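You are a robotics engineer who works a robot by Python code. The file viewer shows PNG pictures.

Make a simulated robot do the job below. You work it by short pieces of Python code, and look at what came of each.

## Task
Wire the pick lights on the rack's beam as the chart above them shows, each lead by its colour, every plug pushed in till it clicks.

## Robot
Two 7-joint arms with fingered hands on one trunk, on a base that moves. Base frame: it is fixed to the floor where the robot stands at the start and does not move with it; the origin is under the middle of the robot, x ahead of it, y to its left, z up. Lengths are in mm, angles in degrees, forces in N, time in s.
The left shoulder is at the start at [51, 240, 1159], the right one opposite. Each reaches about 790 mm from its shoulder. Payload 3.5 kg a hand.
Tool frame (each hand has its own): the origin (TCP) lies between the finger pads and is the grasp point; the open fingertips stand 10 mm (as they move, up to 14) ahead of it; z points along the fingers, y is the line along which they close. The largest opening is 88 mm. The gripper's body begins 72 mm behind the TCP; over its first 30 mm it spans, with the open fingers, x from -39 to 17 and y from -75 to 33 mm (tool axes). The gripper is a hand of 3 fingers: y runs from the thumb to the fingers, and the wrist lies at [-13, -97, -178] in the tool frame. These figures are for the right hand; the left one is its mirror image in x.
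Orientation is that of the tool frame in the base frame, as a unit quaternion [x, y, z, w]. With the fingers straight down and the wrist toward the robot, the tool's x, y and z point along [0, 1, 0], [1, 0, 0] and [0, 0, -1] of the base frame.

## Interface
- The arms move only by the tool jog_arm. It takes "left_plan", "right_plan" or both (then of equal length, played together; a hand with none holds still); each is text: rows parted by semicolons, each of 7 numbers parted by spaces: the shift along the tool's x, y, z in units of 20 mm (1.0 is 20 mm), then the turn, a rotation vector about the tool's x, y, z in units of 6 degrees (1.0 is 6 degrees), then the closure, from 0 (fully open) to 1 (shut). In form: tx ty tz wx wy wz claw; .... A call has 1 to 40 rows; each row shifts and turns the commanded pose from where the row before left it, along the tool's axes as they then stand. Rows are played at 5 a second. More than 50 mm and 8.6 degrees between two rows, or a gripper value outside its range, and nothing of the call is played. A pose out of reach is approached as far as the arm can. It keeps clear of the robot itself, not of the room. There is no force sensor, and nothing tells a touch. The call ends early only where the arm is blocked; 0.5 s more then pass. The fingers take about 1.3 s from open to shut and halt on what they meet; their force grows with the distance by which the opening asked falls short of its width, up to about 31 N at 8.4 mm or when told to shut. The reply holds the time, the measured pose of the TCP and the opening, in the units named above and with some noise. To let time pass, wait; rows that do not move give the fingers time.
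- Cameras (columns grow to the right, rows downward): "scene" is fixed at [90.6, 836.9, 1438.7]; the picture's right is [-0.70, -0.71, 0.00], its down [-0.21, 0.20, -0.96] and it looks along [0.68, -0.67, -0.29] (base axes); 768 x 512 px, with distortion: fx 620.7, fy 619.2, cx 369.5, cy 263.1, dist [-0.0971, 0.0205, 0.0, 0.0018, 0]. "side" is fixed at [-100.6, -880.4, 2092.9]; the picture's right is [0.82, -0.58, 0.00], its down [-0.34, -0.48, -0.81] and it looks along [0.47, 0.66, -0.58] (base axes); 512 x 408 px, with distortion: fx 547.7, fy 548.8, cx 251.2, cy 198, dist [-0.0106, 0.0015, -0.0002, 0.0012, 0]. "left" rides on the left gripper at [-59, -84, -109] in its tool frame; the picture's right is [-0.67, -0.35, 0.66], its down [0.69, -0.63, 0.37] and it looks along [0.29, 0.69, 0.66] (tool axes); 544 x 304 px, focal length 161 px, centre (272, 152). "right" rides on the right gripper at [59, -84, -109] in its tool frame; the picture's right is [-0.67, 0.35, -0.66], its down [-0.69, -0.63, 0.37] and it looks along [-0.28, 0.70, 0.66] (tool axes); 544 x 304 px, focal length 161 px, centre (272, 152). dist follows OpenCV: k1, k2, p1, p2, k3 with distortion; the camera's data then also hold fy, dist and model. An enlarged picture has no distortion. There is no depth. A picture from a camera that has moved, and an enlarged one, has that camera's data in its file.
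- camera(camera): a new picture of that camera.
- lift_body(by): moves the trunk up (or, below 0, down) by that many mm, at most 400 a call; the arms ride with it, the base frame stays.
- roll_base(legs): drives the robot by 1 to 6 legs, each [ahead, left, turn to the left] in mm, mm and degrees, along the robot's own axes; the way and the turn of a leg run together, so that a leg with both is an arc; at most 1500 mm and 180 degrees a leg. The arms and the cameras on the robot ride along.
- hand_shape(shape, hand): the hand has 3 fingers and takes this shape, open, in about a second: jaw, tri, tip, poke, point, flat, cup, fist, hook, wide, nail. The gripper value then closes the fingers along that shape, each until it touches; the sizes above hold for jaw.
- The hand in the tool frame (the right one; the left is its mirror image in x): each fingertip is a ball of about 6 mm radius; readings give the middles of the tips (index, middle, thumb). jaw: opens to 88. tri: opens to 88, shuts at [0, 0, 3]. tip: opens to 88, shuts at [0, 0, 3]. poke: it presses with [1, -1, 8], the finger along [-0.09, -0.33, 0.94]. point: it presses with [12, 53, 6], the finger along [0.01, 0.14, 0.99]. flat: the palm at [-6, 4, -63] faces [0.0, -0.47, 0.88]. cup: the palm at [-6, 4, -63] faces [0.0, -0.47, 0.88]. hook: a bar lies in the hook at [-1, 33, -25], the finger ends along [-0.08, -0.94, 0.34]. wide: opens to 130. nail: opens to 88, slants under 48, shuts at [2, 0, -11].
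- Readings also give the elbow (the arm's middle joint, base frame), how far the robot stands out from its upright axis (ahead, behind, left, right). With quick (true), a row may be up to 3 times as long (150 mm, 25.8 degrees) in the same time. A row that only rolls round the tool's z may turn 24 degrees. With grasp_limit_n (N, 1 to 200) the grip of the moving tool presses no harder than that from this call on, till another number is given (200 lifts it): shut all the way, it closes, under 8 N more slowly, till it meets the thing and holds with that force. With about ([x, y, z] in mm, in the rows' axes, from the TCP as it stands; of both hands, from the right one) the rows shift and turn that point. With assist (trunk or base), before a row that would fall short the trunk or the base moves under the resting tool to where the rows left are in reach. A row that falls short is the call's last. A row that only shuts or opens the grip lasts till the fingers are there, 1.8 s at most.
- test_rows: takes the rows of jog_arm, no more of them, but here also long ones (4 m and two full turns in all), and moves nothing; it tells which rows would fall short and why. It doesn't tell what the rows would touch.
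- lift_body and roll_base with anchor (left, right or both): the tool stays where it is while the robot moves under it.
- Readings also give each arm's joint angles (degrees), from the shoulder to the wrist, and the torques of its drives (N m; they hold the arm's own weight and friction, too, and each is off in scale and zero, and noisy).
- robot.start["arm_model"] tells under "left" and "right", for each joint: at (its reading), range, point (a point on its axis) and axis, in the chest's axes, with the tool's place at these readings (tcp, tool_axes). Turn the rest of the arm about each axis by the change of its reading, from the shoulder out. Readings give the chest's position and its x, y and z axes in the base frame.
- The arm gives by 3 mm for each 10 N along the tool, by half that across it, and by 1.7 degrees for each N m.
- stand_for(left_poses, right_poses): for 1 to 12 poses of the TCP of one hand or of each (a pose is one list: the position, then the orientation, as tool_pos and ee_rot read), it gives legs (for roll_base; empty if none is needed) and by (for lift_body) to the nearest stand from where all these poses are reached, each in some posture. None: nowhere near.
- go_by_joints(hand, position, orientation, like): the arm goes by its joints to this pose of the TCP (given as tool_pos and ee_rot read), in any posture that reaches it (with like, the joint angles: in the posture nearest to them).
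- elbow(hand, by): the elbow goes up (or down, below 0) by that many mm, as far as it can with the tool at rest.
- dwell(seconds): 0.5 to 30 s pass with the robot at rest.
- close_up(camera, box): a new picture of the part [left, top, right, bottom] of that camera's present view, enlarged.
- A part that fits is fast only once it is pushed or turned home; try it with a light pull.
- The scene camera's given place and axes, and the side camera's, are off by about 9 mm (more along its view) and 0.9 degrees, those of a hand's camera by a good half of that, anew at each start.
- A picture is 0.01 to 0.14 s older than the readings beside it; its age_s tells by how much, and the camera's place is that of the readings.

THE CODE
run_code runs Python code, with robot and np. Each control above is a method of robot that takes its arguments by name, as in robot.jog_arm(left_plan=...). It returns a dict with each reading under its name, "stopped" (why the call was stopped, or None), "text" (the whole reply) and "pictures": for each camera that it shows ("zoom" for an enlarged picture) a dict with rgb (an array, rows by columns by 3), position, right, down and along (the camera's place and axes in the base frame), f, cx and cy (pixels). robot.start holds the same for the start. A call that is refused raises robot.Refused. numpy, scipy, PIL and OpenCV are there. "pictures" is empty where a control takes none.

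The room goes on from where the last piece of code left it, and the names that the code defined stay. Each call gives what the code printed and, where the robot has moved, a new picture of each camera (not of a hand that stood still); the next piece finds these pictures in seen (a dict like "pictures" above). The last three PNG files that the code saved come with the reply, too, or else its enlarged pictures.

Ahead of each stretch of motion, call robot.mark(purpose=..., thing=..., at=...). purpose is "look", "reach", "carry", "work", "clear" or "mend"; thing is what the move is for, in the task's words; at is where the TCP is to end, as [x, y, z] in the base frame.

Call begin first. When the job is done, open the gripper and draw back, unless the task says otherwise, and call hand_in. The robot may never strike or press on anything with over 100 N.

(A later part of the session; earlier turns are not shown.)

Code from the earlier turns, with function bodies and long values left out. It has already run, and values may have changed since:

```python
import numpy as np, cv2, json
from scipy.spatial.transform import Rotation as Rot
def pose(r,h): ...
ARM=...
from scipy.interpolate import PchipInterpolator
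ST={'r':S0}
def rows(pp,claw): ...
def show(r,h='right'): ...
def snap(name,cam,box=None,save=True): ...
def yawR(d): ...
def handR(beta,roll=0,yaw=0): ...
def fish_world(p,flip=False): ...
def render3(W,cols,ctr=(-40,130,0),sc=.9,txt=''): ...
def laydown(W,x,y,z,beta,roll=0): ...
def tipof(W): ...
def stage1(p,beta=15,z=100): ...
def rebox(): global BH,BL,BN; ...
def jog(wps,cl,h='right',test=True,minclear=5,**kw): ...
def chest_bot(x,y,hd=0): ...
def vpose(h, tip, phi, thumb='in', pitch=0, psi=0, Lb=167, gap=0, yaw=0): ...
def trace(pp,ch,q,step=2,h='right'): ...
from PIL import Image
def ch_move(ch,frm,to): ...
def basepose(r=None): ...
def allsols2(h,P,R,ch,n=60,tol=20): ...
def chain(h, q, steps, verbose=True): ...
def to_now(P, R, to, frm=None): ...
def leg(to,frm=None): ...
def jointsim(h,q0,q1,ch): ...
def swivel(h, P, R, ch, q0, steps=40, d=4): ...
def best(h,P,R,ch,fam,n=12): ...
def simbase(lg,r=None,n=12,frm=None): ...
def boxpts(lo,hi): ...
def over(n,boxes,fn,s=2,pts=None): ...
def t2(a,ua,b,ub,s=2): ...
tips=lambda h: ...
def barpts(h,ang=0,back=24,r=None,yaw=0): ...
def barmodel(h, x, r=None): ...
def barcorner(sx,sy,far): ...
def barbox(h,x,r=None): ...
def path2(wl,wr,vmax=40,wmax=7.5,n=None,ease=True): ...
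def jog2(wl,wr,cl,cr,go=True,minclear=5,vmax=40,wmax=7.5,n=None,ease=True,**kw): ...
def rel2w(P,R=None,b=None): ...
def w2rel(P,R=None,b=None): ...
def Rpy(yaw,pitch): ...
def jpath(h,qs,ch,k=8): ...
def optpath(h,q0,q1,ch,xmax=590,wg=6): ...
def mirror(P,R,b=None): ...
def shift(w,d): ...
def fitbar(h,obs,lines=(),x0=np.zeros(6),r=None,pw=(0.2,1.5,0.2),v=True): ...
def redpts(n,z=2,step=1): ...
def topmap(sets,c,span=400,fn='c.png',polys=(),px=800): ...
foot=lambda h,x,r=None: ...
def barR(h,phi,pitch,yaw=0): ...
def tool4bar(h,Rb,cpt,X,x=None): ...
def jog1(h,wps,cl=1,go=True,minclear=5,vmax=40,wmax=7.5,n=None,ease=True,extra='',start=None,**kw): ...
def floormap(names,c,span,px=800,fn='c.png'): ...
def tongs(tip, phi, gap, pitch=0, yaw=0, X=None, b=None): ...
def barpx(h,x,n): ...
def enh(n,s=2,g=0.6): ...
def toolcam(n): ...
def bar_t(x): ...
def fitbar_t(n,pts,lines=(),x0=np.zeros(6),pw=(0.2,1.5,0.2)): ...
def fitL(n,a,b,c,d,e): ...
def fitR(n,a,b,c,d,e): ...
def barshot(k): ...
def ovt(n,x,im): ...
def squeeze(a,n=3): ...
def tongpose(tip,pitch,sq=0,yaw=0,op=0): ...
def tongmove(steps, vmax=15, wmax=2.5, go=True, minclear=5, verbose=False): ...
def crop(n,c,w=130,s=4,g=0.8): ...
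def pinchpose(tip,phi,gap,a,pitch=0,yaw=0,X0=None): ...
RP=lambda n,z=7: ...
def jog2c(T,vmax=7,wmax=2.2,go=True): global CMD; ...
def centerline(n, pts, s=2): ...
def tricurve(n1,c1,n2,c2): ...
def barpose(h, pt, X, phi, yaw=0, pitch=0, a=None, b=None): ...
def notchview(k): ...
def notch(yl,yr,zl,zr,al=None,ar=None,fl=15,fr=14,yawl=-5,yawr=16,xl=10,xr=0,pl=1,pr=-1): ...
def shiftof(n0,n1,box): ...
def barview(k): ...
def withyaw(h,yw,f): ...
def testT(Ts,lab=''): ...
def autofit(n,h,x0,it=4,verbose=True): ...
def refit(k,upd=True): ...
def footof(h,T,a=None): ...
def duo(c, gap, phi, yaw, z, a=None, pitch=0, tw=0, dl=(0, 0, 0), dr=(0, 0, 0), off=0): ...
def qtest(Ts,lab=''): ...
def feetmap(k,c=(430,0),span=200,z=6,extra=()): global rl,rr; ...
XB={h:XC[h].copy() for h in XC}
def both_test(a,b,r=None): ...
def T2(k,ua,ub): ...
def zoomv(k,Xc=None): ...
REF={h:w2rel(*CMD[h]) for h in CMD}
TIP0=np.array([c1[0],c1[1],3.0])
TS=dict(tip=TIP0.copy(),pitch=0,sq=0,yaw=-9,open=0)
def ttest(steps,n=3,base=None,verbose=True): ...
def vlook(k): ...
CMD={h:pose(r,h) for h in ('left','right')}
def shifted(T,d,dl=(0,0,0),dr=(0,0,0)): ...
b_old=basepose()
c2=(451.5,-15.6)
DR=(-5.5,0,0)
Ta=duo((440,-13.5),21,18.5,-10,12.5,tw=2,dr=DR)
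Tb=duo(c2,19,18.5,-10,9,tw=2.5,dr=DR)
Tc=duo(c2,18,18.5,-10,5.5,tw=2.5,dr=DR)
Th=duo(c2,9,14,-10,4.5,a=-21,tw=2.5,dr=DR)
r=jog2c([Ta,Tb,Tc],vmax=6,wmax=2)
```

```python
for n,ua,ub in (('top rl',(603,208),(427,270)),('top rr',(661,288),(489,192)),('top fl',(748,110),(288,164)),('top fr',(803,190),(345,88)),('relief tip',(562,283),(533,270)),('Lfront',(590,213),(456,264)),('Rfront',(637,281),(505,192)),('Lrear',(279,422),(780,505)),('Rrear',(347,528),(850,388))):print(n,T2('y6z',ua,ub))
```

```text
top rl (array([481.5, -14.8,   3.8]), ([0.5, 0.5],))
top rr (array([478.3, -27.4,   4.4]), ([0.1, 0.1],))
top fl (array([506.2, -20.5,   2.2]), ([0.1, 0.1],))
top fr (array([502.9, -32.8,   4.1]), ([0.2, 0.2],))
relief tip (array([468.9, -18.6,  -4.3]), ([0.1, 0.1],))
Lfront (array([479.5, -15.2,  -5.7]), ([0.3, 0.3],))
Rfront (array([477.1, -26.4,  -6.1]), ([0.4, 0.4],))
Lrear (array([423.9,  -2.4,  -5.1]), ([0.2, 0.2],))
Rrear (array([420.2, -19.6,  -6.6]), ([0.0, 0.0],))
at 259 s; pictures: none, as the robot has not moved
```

```python
Tg=duo(c2,14,17.5,-10,5.5,a=-12,tw=2.5,dr=DR);Th=duo(c2,13.5,14,-10,5.4,a=-21,tw=2.5,dr=DR)
r=jog2c([Tg,Th],vmax=3,wmax=1.5)
if r:
    XB['left'][3]=-21;XB['right'][3]=-21
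    zoomv('y7',rel2w((465,-17,6)))
    for h in ('left','right'):print(h,[w2rel(x).round(1) for x in foot(h,XB[h])])
```

```text
7 rows; room (36, 15, 'low', 'L', 0) hand-hand 27 margin 5 qL [ 46.   0. -41.  31. 159.  37. -42.] qR [ 43.   5. -59.  39. 148.  49.  -0.]
t 261.5 stopped None | left [620.4 307.2 162.7] open 9.3 q [45.4, 1.0, -40.9, 33.1, 158.8, 37.6, -43.0] elbow [401.2, 447.0, 576.2] clear (39, 15, 'low')
t 261.5 stopped None | right [606.  198.2 164.4] open 10.5 q [41.8, 6.3, -58.5, 41.8, 147.4, 50.6, -1.3] elbow [420.7, 29.7, 571.0] clear (70, 15, 'low')
   err left [-0.6 -0.6 -2.2] [0.1 0.2 0.1] [[-5.1, 10.9, 3.1], [8.7, 9.7, 3.0], [-1.1, -13.2, 3.8]] [5.23, -1.83, 0.97, 2.97, 0.07, -0.39, 0.13]
   err right [ 0.7 -1.   0.3] [ 0.2  0.2 -0.2] [[4.5, 10.5, 2.8], [-8.8, 13.5, 2.0], [-1.1, -12.2, 2.3]] [7.31, -2.1, 0.32, 2.48, -0.33, -0.49, 0.05]
left [array([478.3, -15.7,  -0.1]), array([480.9,  -4.3,  -3. ]), array([427.6,   7.7,  -2.9]), array([425.1,  -3.7,   0. ])]
right [array([419.3, -18.6,   4.2]), array([417.8, -30.1,   1.2]), array([472. , -37.1,   1.5]), array([473.5, -25.6,   4.4])]
at 261 s; pictures: scene, right, left, side, a.png, b.png
```

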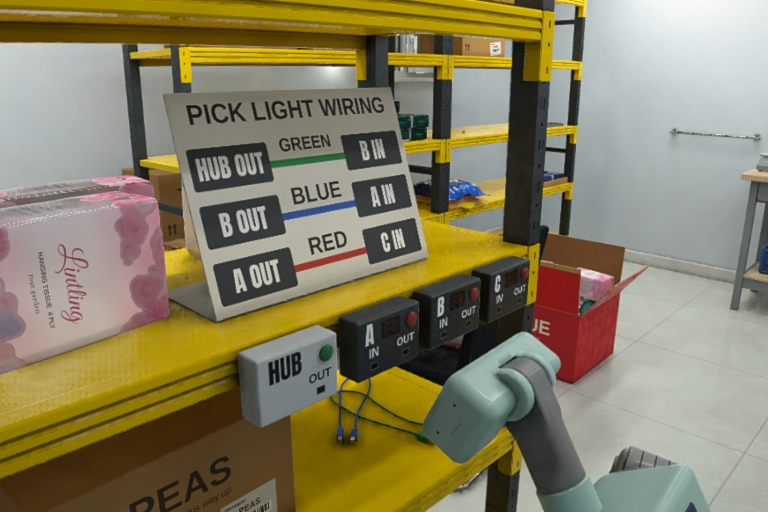

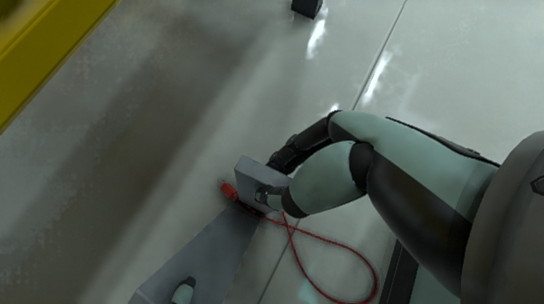

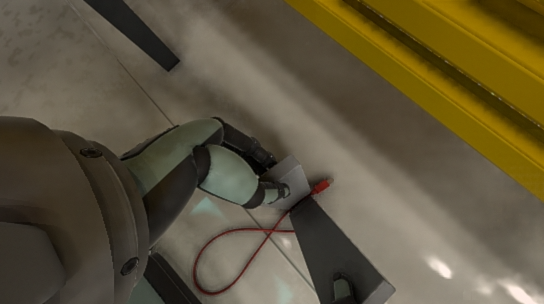

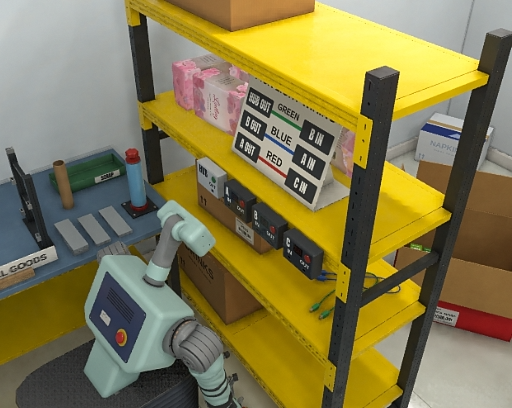

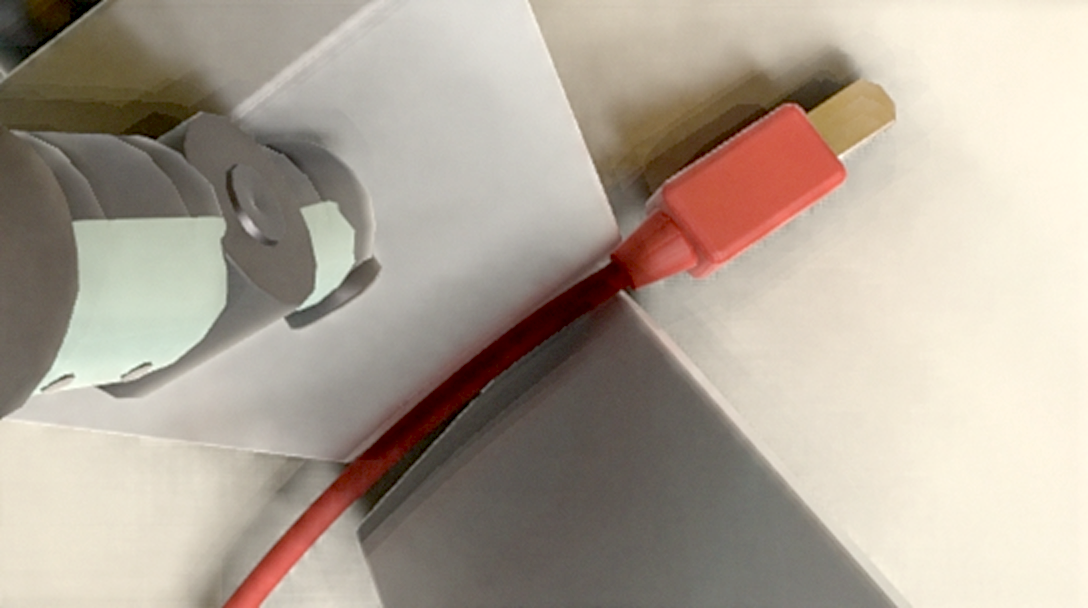

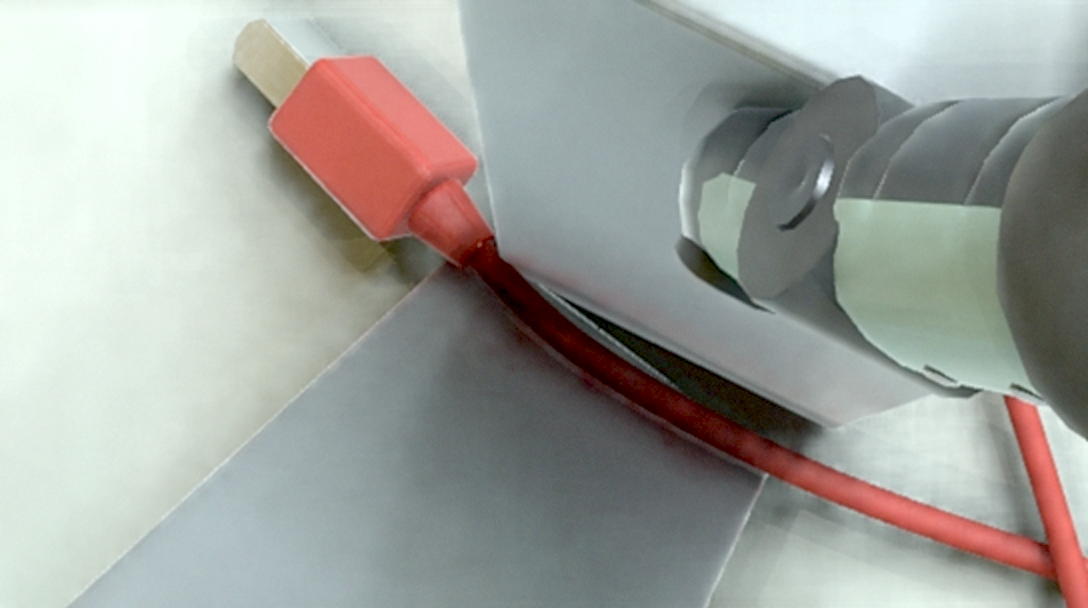

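```python
for n,ua,ub in (('top rl',(668,198),(372,236)),('top rr',(714,262),(425,170)),('top fl',(797,104),(271,124)),('top fr',(845,172),(322,62)),('relief tip',(621,274),(478,253)),('Lrear',(348,462),(770,478)),('Rrear',(357,534),(836,428))):print(n,T2('y7z',ua,ub))
barview('y7');Image.fromarray(np.hstack([enh('Ly7',g=0.8)[:,250:794],enh('Ry7',g=0.7)[:,250:794]])).save('c.png')
```

```text
top rl (array([489.6, -18.2,  21. ]), ([0.6, 0.6],))
top rr (array([487. , -29.2,  20.1]), ([0.6, 0.6],))
top fl (array([513.1, -24.9,  10.9]), ([0.3, 0.3],))
top fr (array([509.7, -36.2,  13. ]), ([0.2, 0.2],))
relief tip (array([476.2, -21.2,  14.3]), ([0.2, 0.2],))
Lrear (array([425.7,  -9.3,   8.3]), ([0.8, 0.8],))
Rrear (array([418.6, -18.3,   3.7]), ([0.1, 0.1],))
at 261 s; pictures: a.png, b.png, c.png
```

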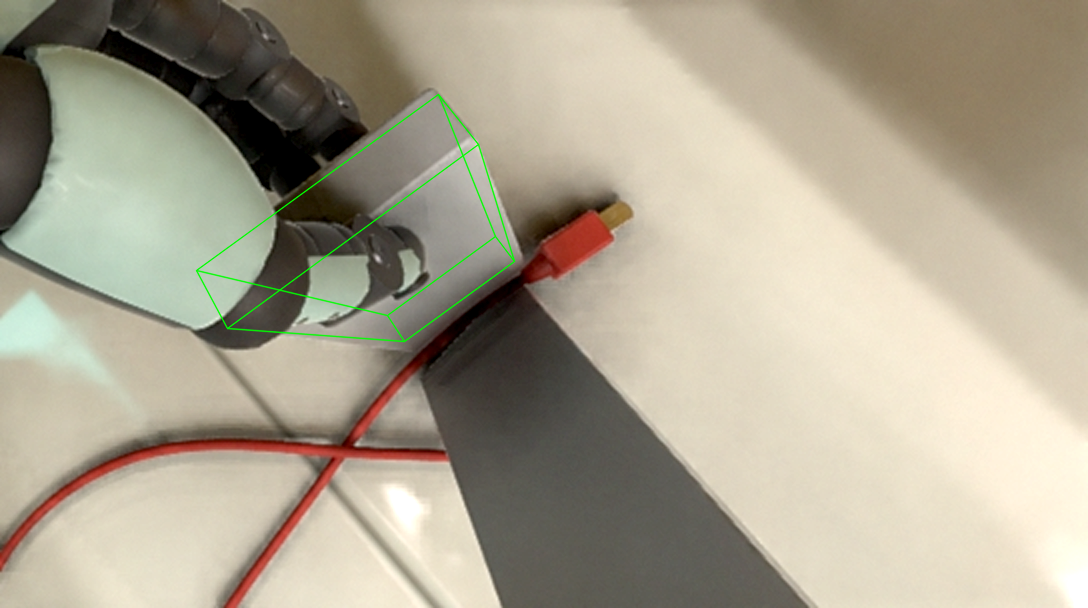

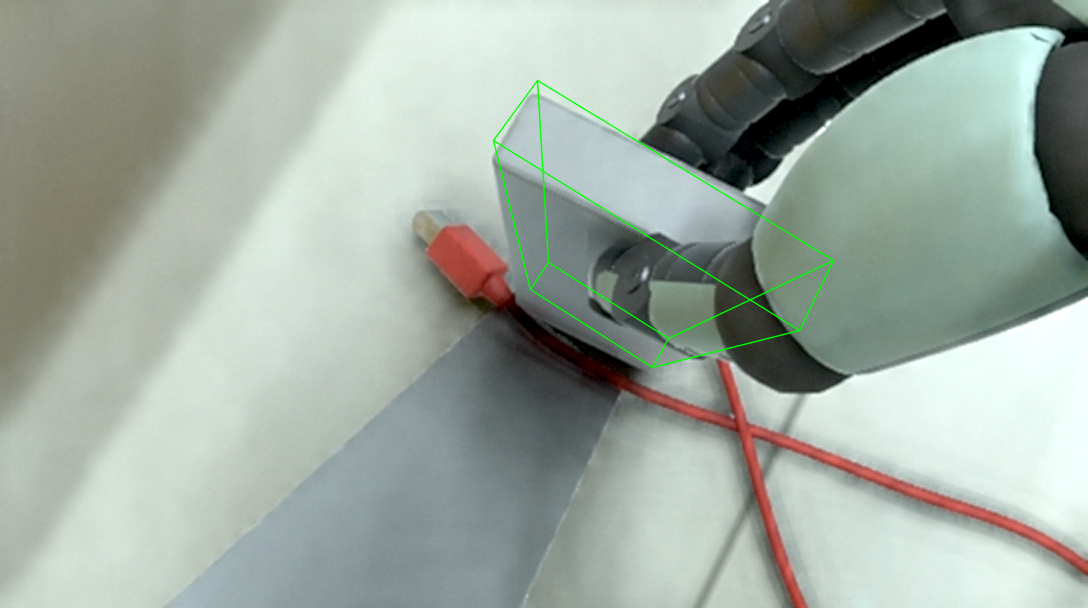

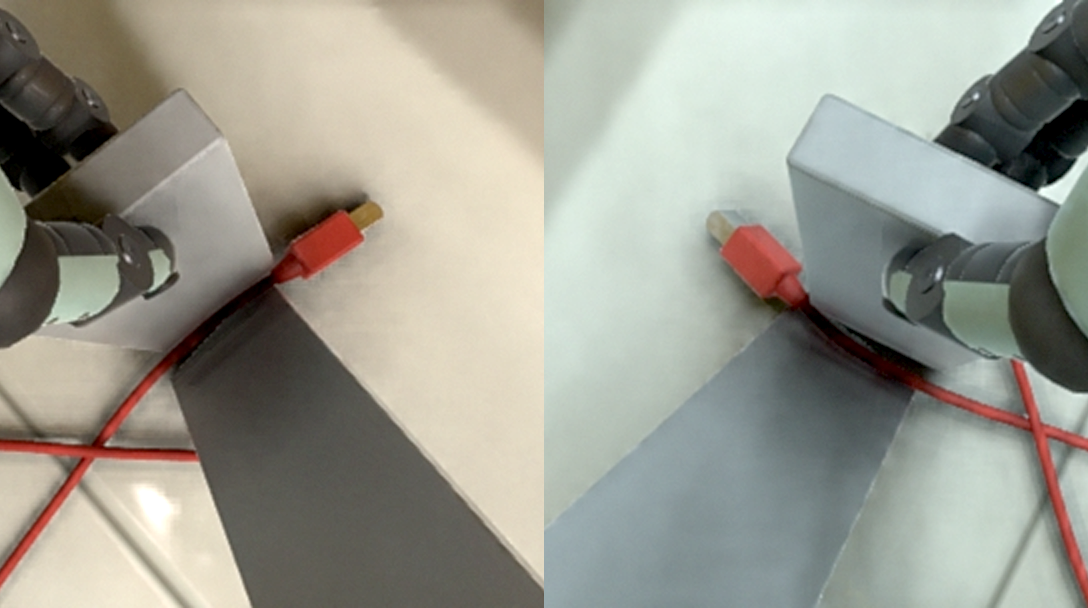

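```python
Ti=duo(c2,7,14,-10,5.6,a=-21,tw=-1.7,dr=DR)
r=jog2c([Ti],vmax=3,wmax=1.2)
if r:
    zoomv('y8',rel2w((465,-17,10)))
    for h in ('left','right'):print(h,[w2rel(x).round(1) for x in foot(h,XB[h])])
```

```text
6 rows; room (38, 15, 'low', 'L', 0) hand-hand 29 margin 5 qL [ 45.  -1. -40.  31. 155.  39. -37.] qR [ 43.   3. -57.  37. 147.  51.   3.]
t 263.2 stopped None | left [617.8 304.5 164.1] open 9.7 q [44.6, -0.1, -40.1, 33.4, 154.7, 39.5, -37.8] elbow [400.4, 443.6, 577.2] clear (43, 15, 'low')
t 263.2 stopped None | right [602.9 201.8 164. ] open 10.6 q [42.1, 4.1, -57.4, 39.6, 146.0, 52.3, 1.8] elbow [418.3, 36.2, 570.1] clear (71, 15, 'low')
   err left [ 0.7 -0.5 -1. ] [0.1 0.2 0.4] [[-4.7, 8.5, 2.1], [8.7, 9.7, 3.0], [-0.4, -13.1, 2.3]] [5.35, -1.92, 0.57, 3.15, 0.15, -0.32, 0.09]
   err right [ 0.8 -1.  -0.3] [ 0.1  0.3 -0.1] [[4.5, 10.5, 2.8], [-8.1, 12.2, 3.3], [0.9, -11.7, 2.0]] [8.23, -2.65, 0.22, 3.08, -0.26, -0.62, 0.02]
left [array([479.7, -16.8,   1.4]), array([481.5,  -5.3,  -1.5]), array([427.5,   3. ,  -1.7]), array([425.8,  -8.5,   1.2])]
right [array([420.4, -13.5,   3.7]), array([418.1, -24.9,   0.8]), array([471.5, -36. ,   1.1]), array([473.9, -24.6,   4. ])]
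at 263 s; pictures: scene, right, left, side, a.png, b.png
```

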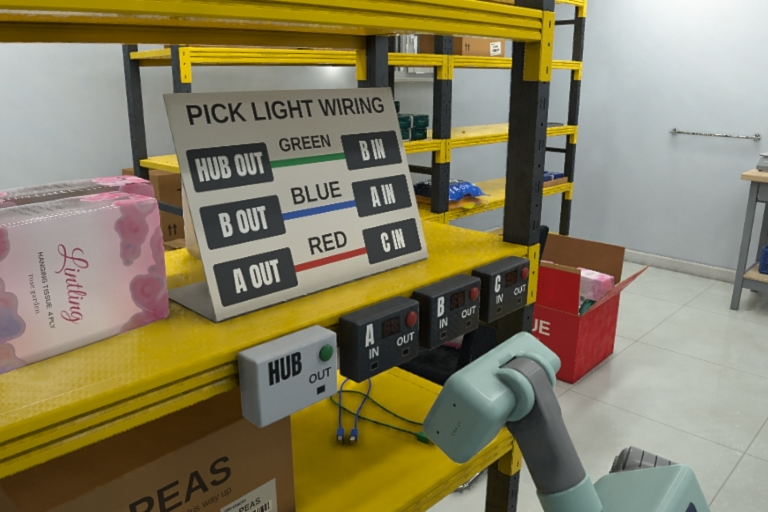

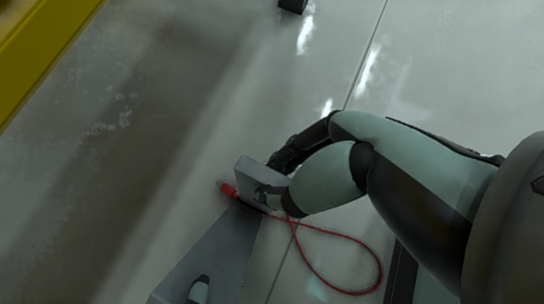

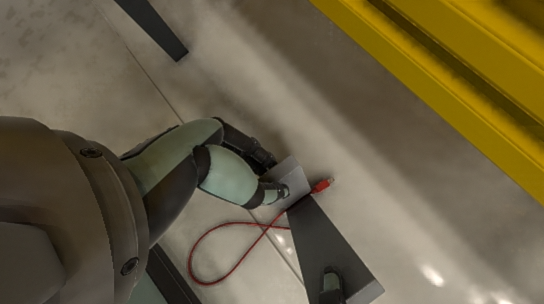

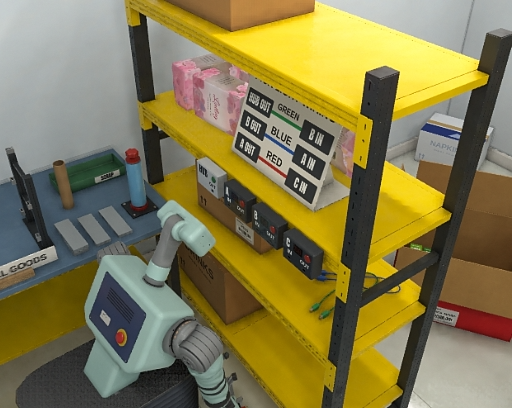

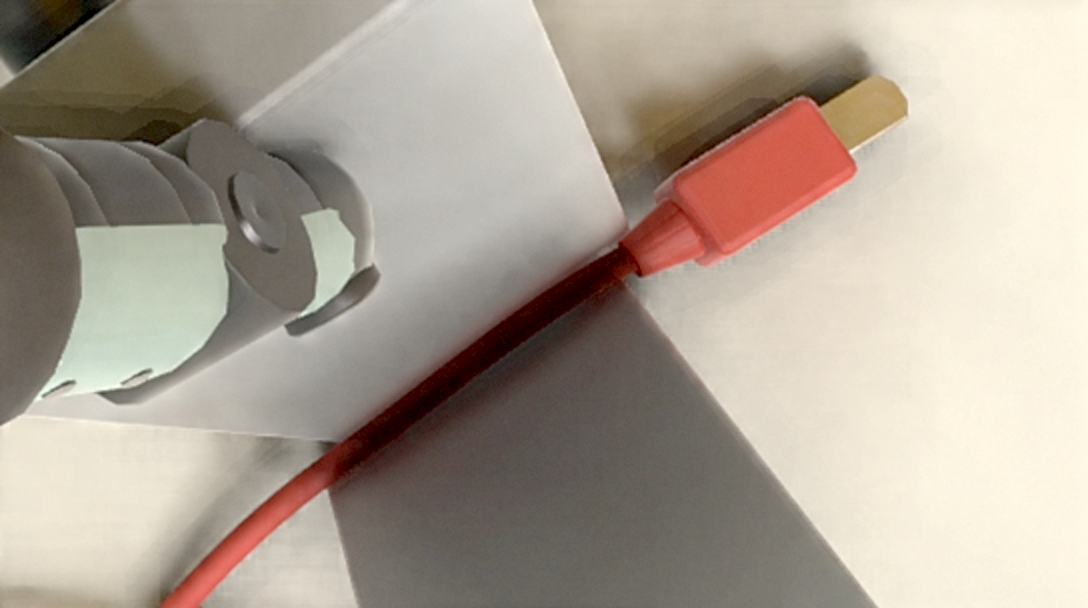

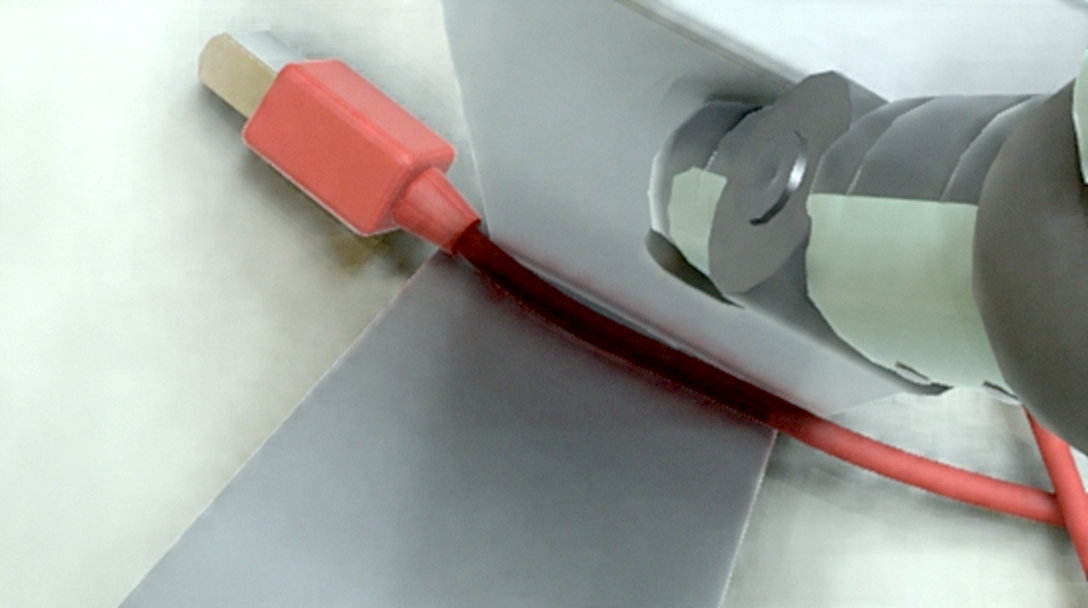

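```python
def setref(tip,yaw,pitch=0):
    global REF,TIP0,TS
    TIP0=np.array(tip,float);G0=(yawR(yaw)@Rot.from_euler('y',-pitch,degrees=True).as_matrix()).T;REF={}
    for h in CMD:
        P,R=w2rel(*CMD[h]);REF[h]=(TIP0+G0@(P-TIP0),G0@R)
    TS=dict(tip=TIP0.copy(),pitch=pitch,sq=0,yaw=yaw,open=0)
setref((c2[0],c2[1],4),-10)
st=[(452,-16,17,0,0,-10),(485,-20,48,14,0.5,-8),(528,-24,92,27,1,-5)]
ttest(st)
robot.mark(purpose='mend',thing='red lead: lift it off the floor in the bars',at=[float(v) for v in tongpose(st[-1][:3],*st[-1][3:])['left'][0]])
r=tongmove(st[:2],vmax=7,wmax=2)
if r: vlook('y9')
```

```text
(528, -24, 92, 27, 1, -5) OK
    [452. -16.  17.   0.   0. -10.] True [ 42.   2. -41.  41. 155.  45. -41.] [ 41.   6. -58.  46. 147.  56.  -2.] (45, 15, 'low') (73, 15, 'low')
    [485. -20.  48.  14.   0.  -8.] True [ 32.   4. -41.  53. 131.  42. -22.] [ 37.   8. -63.  50. 125.  62.  13.] (78, 1, 'bench') (111, 19, 'low')
    [528. -24.  92.  27.   1.  -5.] True [ 28.   4. -41.  56. 105.  43.   0.] [ 37.  10. -68.  51. 108.  68.  23.] (78, 1, 'bench') (97, 19, 'low')
11 rows; room (42, 15, 'low', 'L', 0) hand-hand 29 margin 9 qL [ 32.   4. -41.  53. 131.  42. -22.] qR [ 37.   8. -63.  50. 125.  62.  13.]
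t 265.8 stopped None | left [611.1 304.  203.7] open 9.8 q [32.2, 4.9, -41.7, 54.2, 131.2, 42.7, -22.0] elbow [336.4, 476.0, 562.9] clear (77, 1, 'bench')
t 265.8 stopped None | right [599.  201.4 203.8] open 10.5 q [37.1, 8.7, -63.8, 51.8, 125.1, 63.1, 12.3] elbow [400.9, 8.5, 564.8] clear (111, 19, 'low')
   err left [ 1.  -1.6 -0.3] [ 0.3  0.1 -0.3] [[-5.2, 8.7, 2.4], [10.8, 11.2, 3.6], [-0.4, -13.1, 2.3]]
   err right [-0.  -1.4  2.1] [-0.1  0.  -0. ] [[4.5, 10.5, 2.8], [-9.5, 11.8, 2.9], [0.8, -11.8, 3.2]]
at 266 s; pictures: scene, right, left, side, a.png, b.png
```

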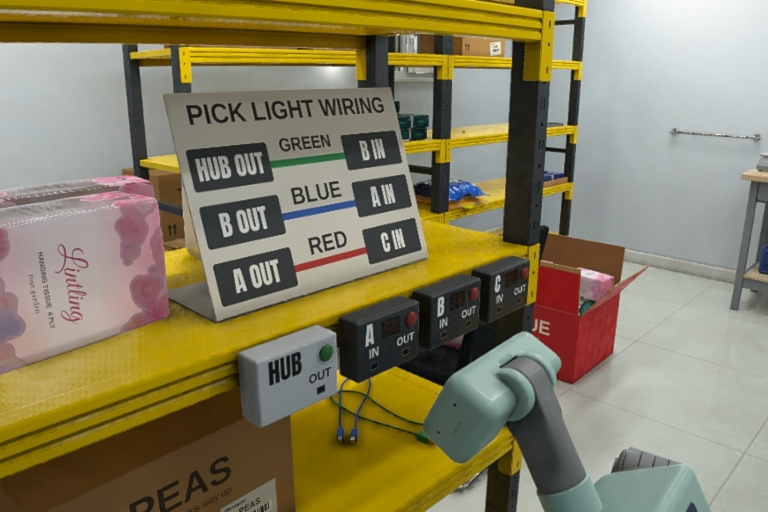

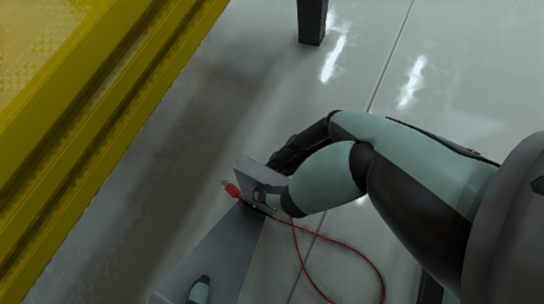

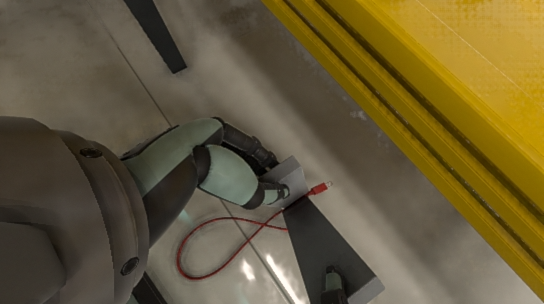

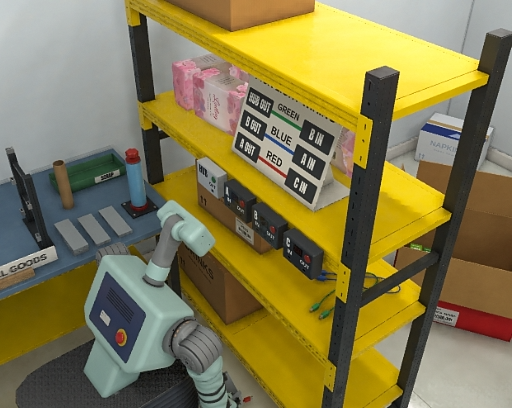

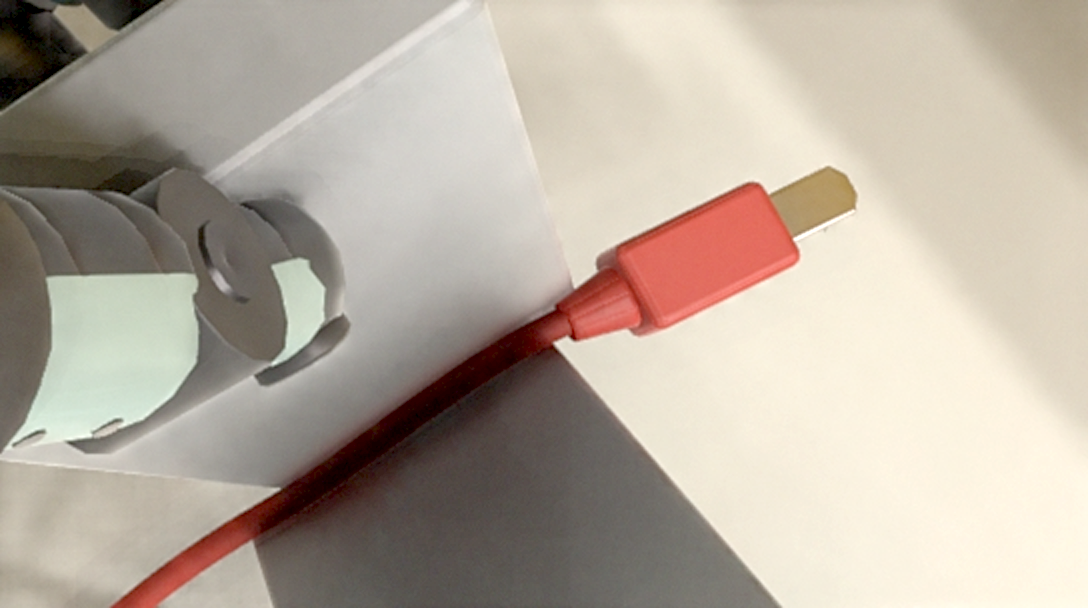

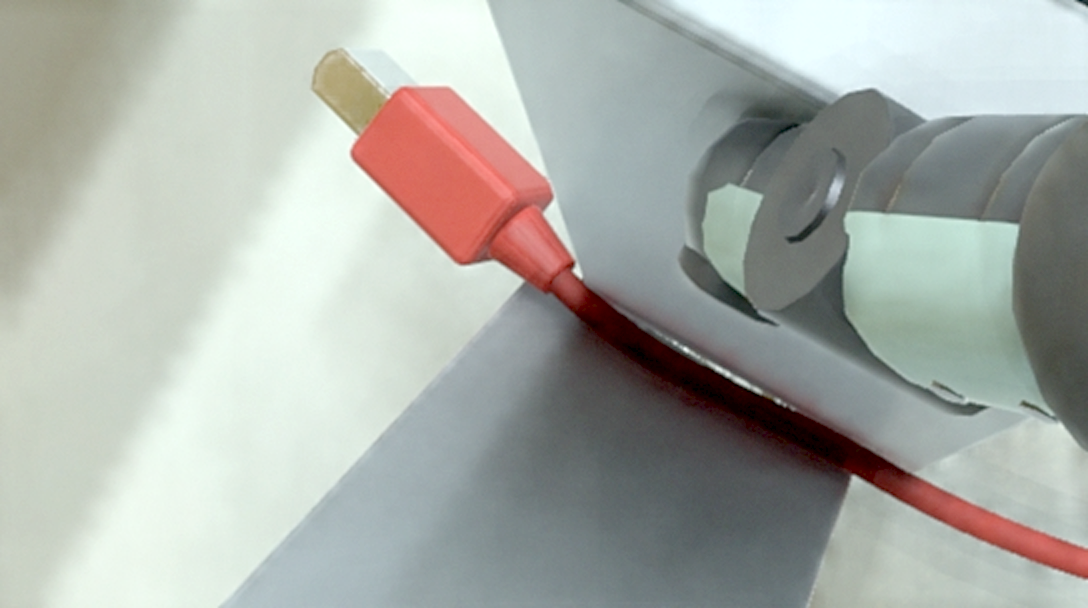

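```python
def tongpose(tip,pitch,sq=0,yaw=0,op=0,dr=0):
    G=yawR(yaw)@Rot.from_euler('y',-pitch,degrees=True).as_matrix();out={}
    for h,s in (('left',1),('right',-1)):
        P,R=REF[h];Rx=Rot.from_euler('x',s*-sq,degrees=True).as_matrix();R2=R@Rot.from_euler('x',sq,degrees=True).as_matrix();P=P+R@[0,0,3]-R2@[0,0,3]+[dr*(h=='right'),s*op/2,0]
        out[h]=rel2w(np.array(tip,float)+G@(P-TIP0),G@R2)
    return out
TS['dr']=0
def tongmove(steps,vmax=15,wmax=2.5,go=True,minclear=5):
    # steps: (x,y,z,pitch,sq,yaw,open,dr)
    global CMD
    K=np.array([[*TS['tip'],TS['pitch'],TS['sq'],TS['yaw'],TS['open'],TS['dr']]]+[list(s)+[0]*(8-len(s)) for s in steps],float)
    seg=np.maximum(np.linalg.norm(np.diff(K[:,[0,1,2,6]],axis=0),axis=1)/vmax,np.abs(np.diff(K[:,3:6],axis=0)).max(1)/wmax)+1e-3;s=np.r_[0,np.cumsum(seg)]
    N=int(np.ceil(s[-1]+1.8));v=np.ones(N);v[0]=v[-1]=0.35
    if N>5:v[1]=v[-2]=0.75
    u=np.r_[0,np.cumsum(v)/v.sum()*s[-1]];KK=PchipInterpolator(s,K)(np.clip(u,0,s[-1]))
    TT=[tongpose(k[:3],*k[3:]) for k in KK];a=[t['left'] for t in TT];b=[t['right'] for t in TT]
    w,hh=both_test(a,b)
    if N>40:print('too many rows',N);return
    L,R_=rows(a,1),rows(b,1);t=robot.test_rows(left_plan=L,right_plan=R_)['text'];ok='fall short' not in t
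    if not ok:print(t[:700])
    if go and ok and w>minclear and hh>0:
        r=robot.jog_arm(left_plan=L,right_plan=R_);show(r,'left');show(r,'right');k=KK[-1];TS.update(tip=k[:3],pitch=k[3],sq=k[4],yaw=k[5],open=k[6],dr=k[7]);CMD=TT[-1]
        for h in ('left','right'):
            P,R=pose(r,h);print('   err',h,P-TT[-1][h][0],np.degrees(Rot.from_matrix(R@TT[-1][h][1].T).as_rotvec()),r[h+'_fingertips'])
        return r
    elif go:print('NOT MOVED')
r=tongmove([(530,-24,90,27,1,-5,0,6)],vmax=10,wmax=2)
if r: vlook('x0')
```

```text
9 rows; room (77, 1, 'bench', 'L', 0) hand-hand 32 margin 27 qL [ 29.   4. -42.  55. 105.  43.   1.] qR [ 38.  10. -68.  51. 109.  67.  23.]
t 272.6 stopped None | left [617.8 303.3 231.1] open 10.4 q [28.4, 4.1, -41.6, 56.0, 105.5, 43.0, -0.2] elbow [316.1, 468.1, 561.5] clear (78, 1, 'bench')
t 272.6 stopped None | right [618.3 197.5 233.4] open 11.5 q [36.8, 10.8, -67.2, 52.8, 108.1, 67.8, 21.4] elbow [395.7, -4.2, 562.4] clear (90, 19, 'low')
   err left [-0.6 -0.2 -1.9] [0.2 0.3 0. ] [[-4.1, 9.9, 1.9], [10.8, 11.2, 3.6], [-1.1, -13.1, 2.0]]
   err right [-0.5 -2.8  1.3] [-0.1 -0.4  0.2] [[6.3, 9.1, 2.6], [-9.1, 13.3, 3.0], [0.8, -11.9, 2.2]]
at 273 s; pictures: scene, right, left, side, a.png, b.png
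```

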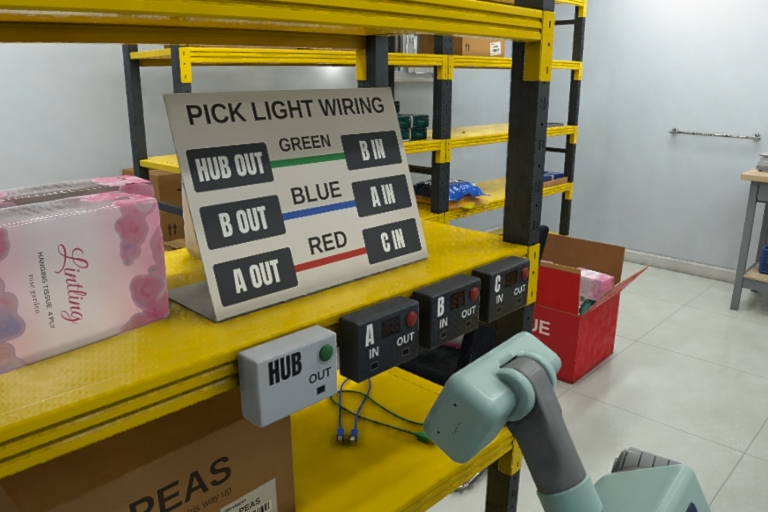

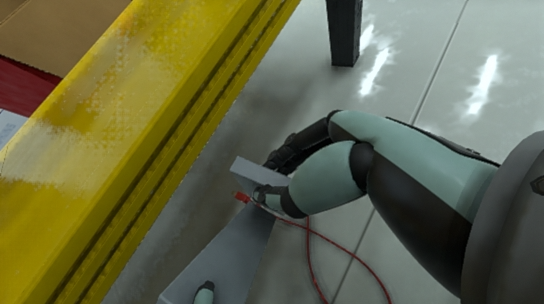

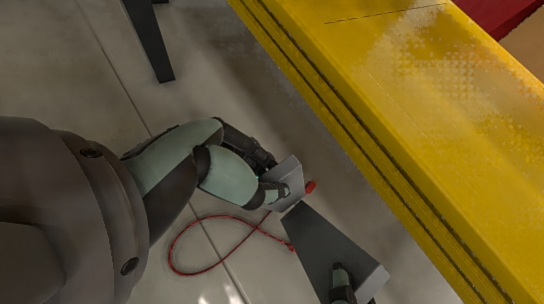

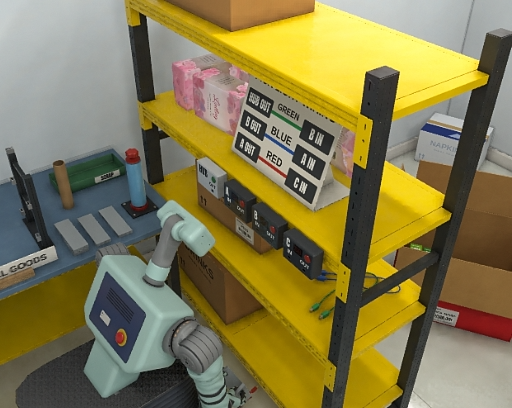

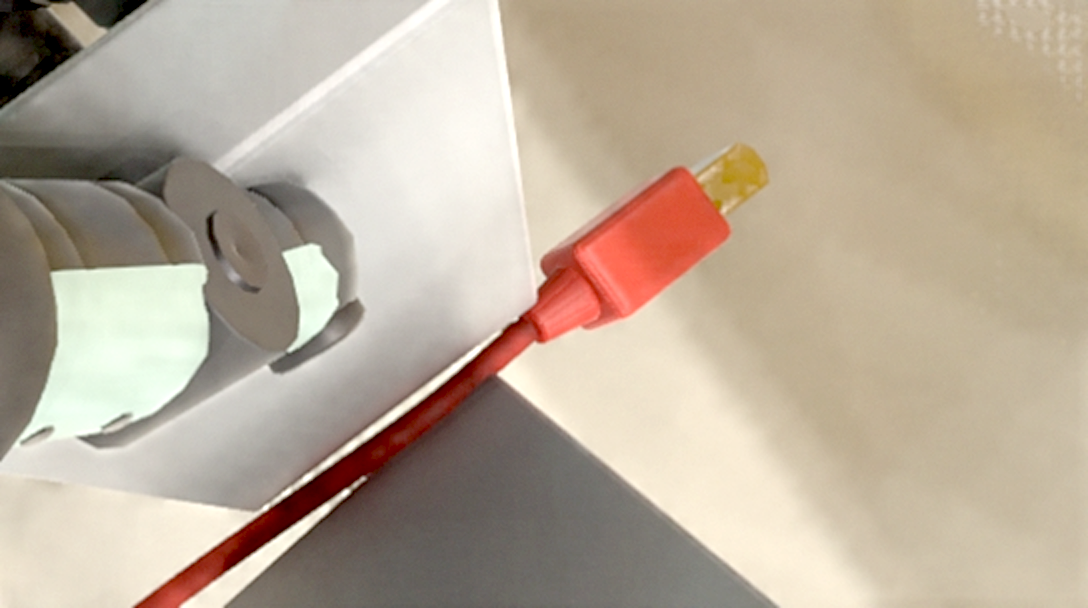

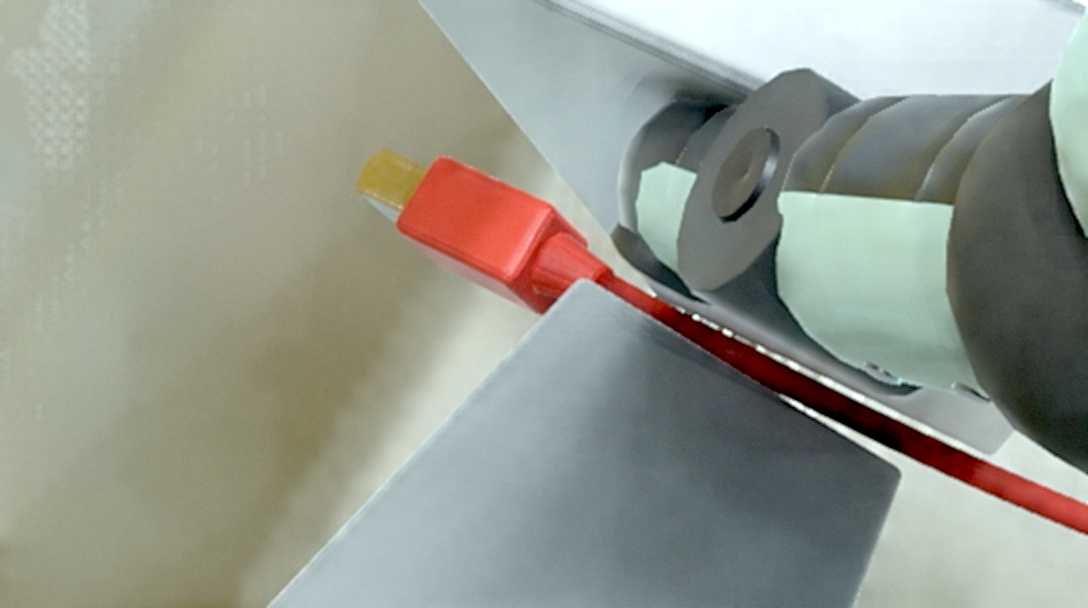

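```python
barview('x0');Image.fromarray(np.hstack([enh('Lx0',g=0.8)[:,250:794],enh('Rx0',g=0.7)[:,250:794]])).save('c.png')
for n,ua,ub in (('relief tip',(532,327),(603,274)),('Lfront',(538,303),(581,277)),('Lrear',(256,512),(902,472)),('top rl',(578,248),(513,277)),('top fr',(731,228),(441,158))):print(n,T2('x0z',ua,ub))
```

```text
relief tip (array([551.2, -28.3,  78.8]), ([0.4, 0.4],))
Lfront (array([554.7, -26.2,  79. ]), ([0.5, 0.5],))
Lrear (array([500.9, -22.4,  56.5]), ([1.3, 1.3],))
top rl (array([561.3, -22.4,  88. ]), ([1.2, 1.2],))
top fr (array([577.2, -34.2, 100.1]), ([2.5, 2.5],))
at 274 s; pictures: a.png, b.png, c.png
```

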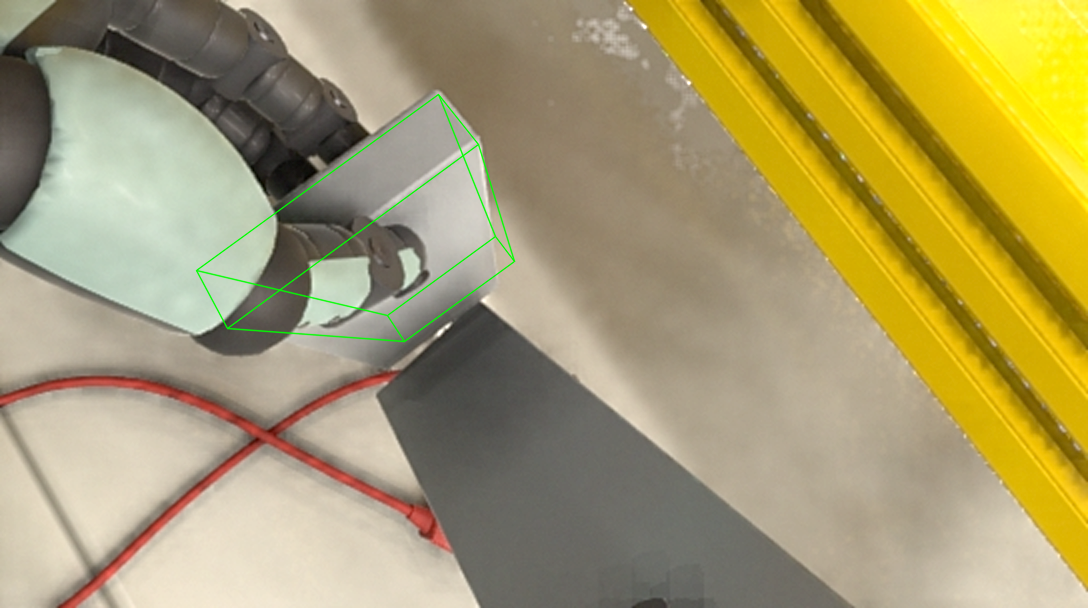

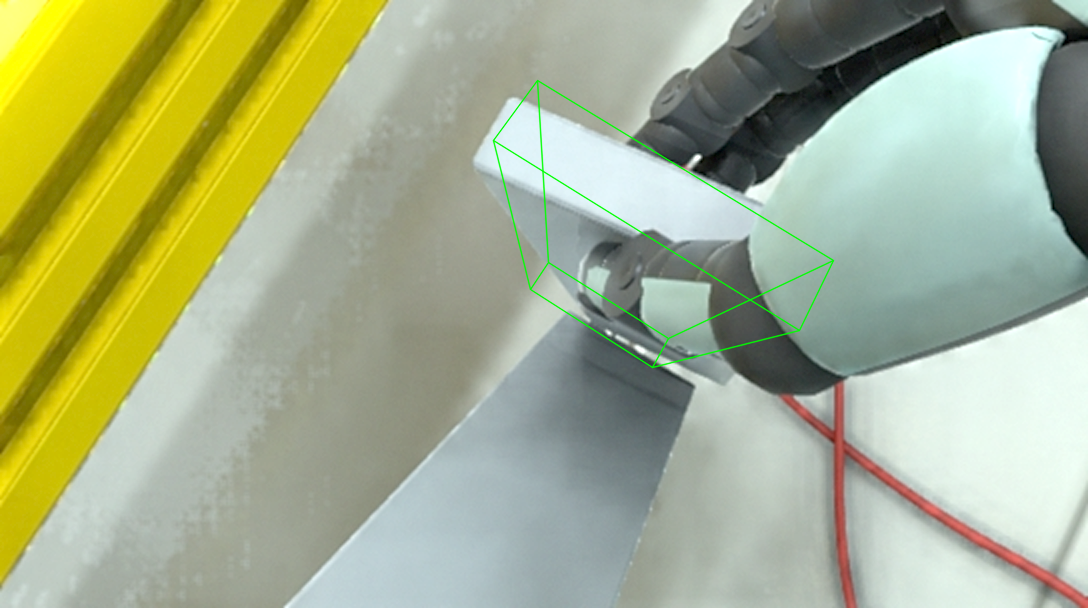

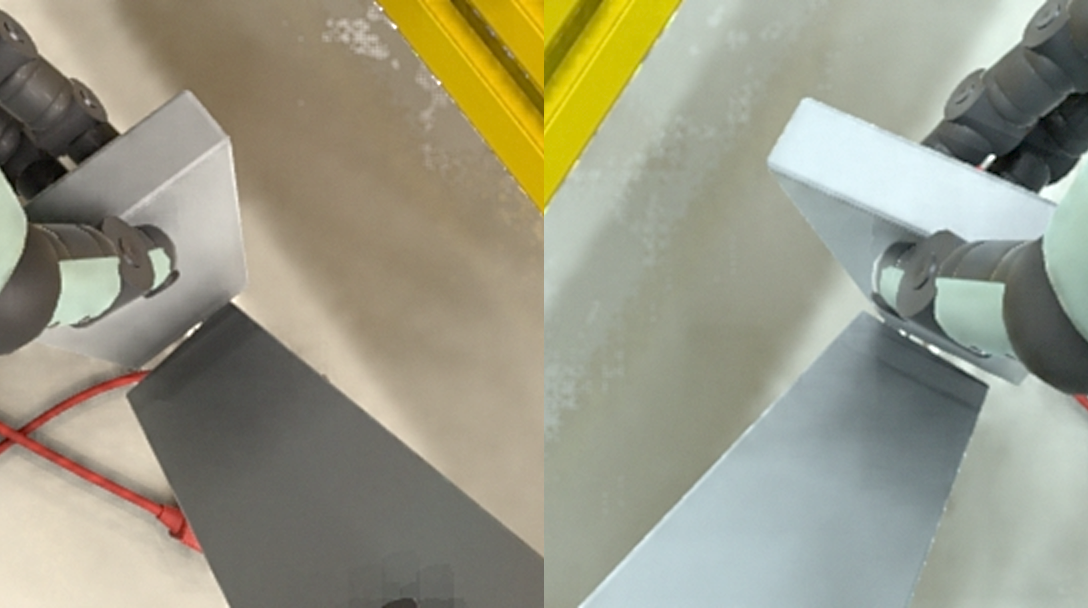

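```python
feetmap('x1',(480,-20),500,z=4)
Image.fromarray(np.vstack([enh('Lfx1',g=0.8),enh('Rfx1',g=0.8)])).save('a.png')
XB['left']=fitL('Lx0',(438,90),(480,137),(497,287),(385,367),(320,347))
r=ST['r'];print(ARM['left']['rng'],r['stands out'])
snap('sd','side',[130,300,300,408],save=False);Image.fromarray(enh('sd',g=0.8)).save('b.png')
```

```text
Lx0 [  2.9   0.1   2.7 -19.4  22.9  -2.9] res [ 0.6 -0.7 -0.5  0.6 -0.  -0.3  0.1  0.1 -0.3]
[[ -66.  170.]
 [ -23.  147.]
 [-147.  147.]
 [   2.  144.]
 [-164.  164.]
 [-164.  164.]
 [-172.  172.]] [475.0, 251.0, 307.0, 323.0]
at 274 s; pictures: c.png, a.png, b.png
```

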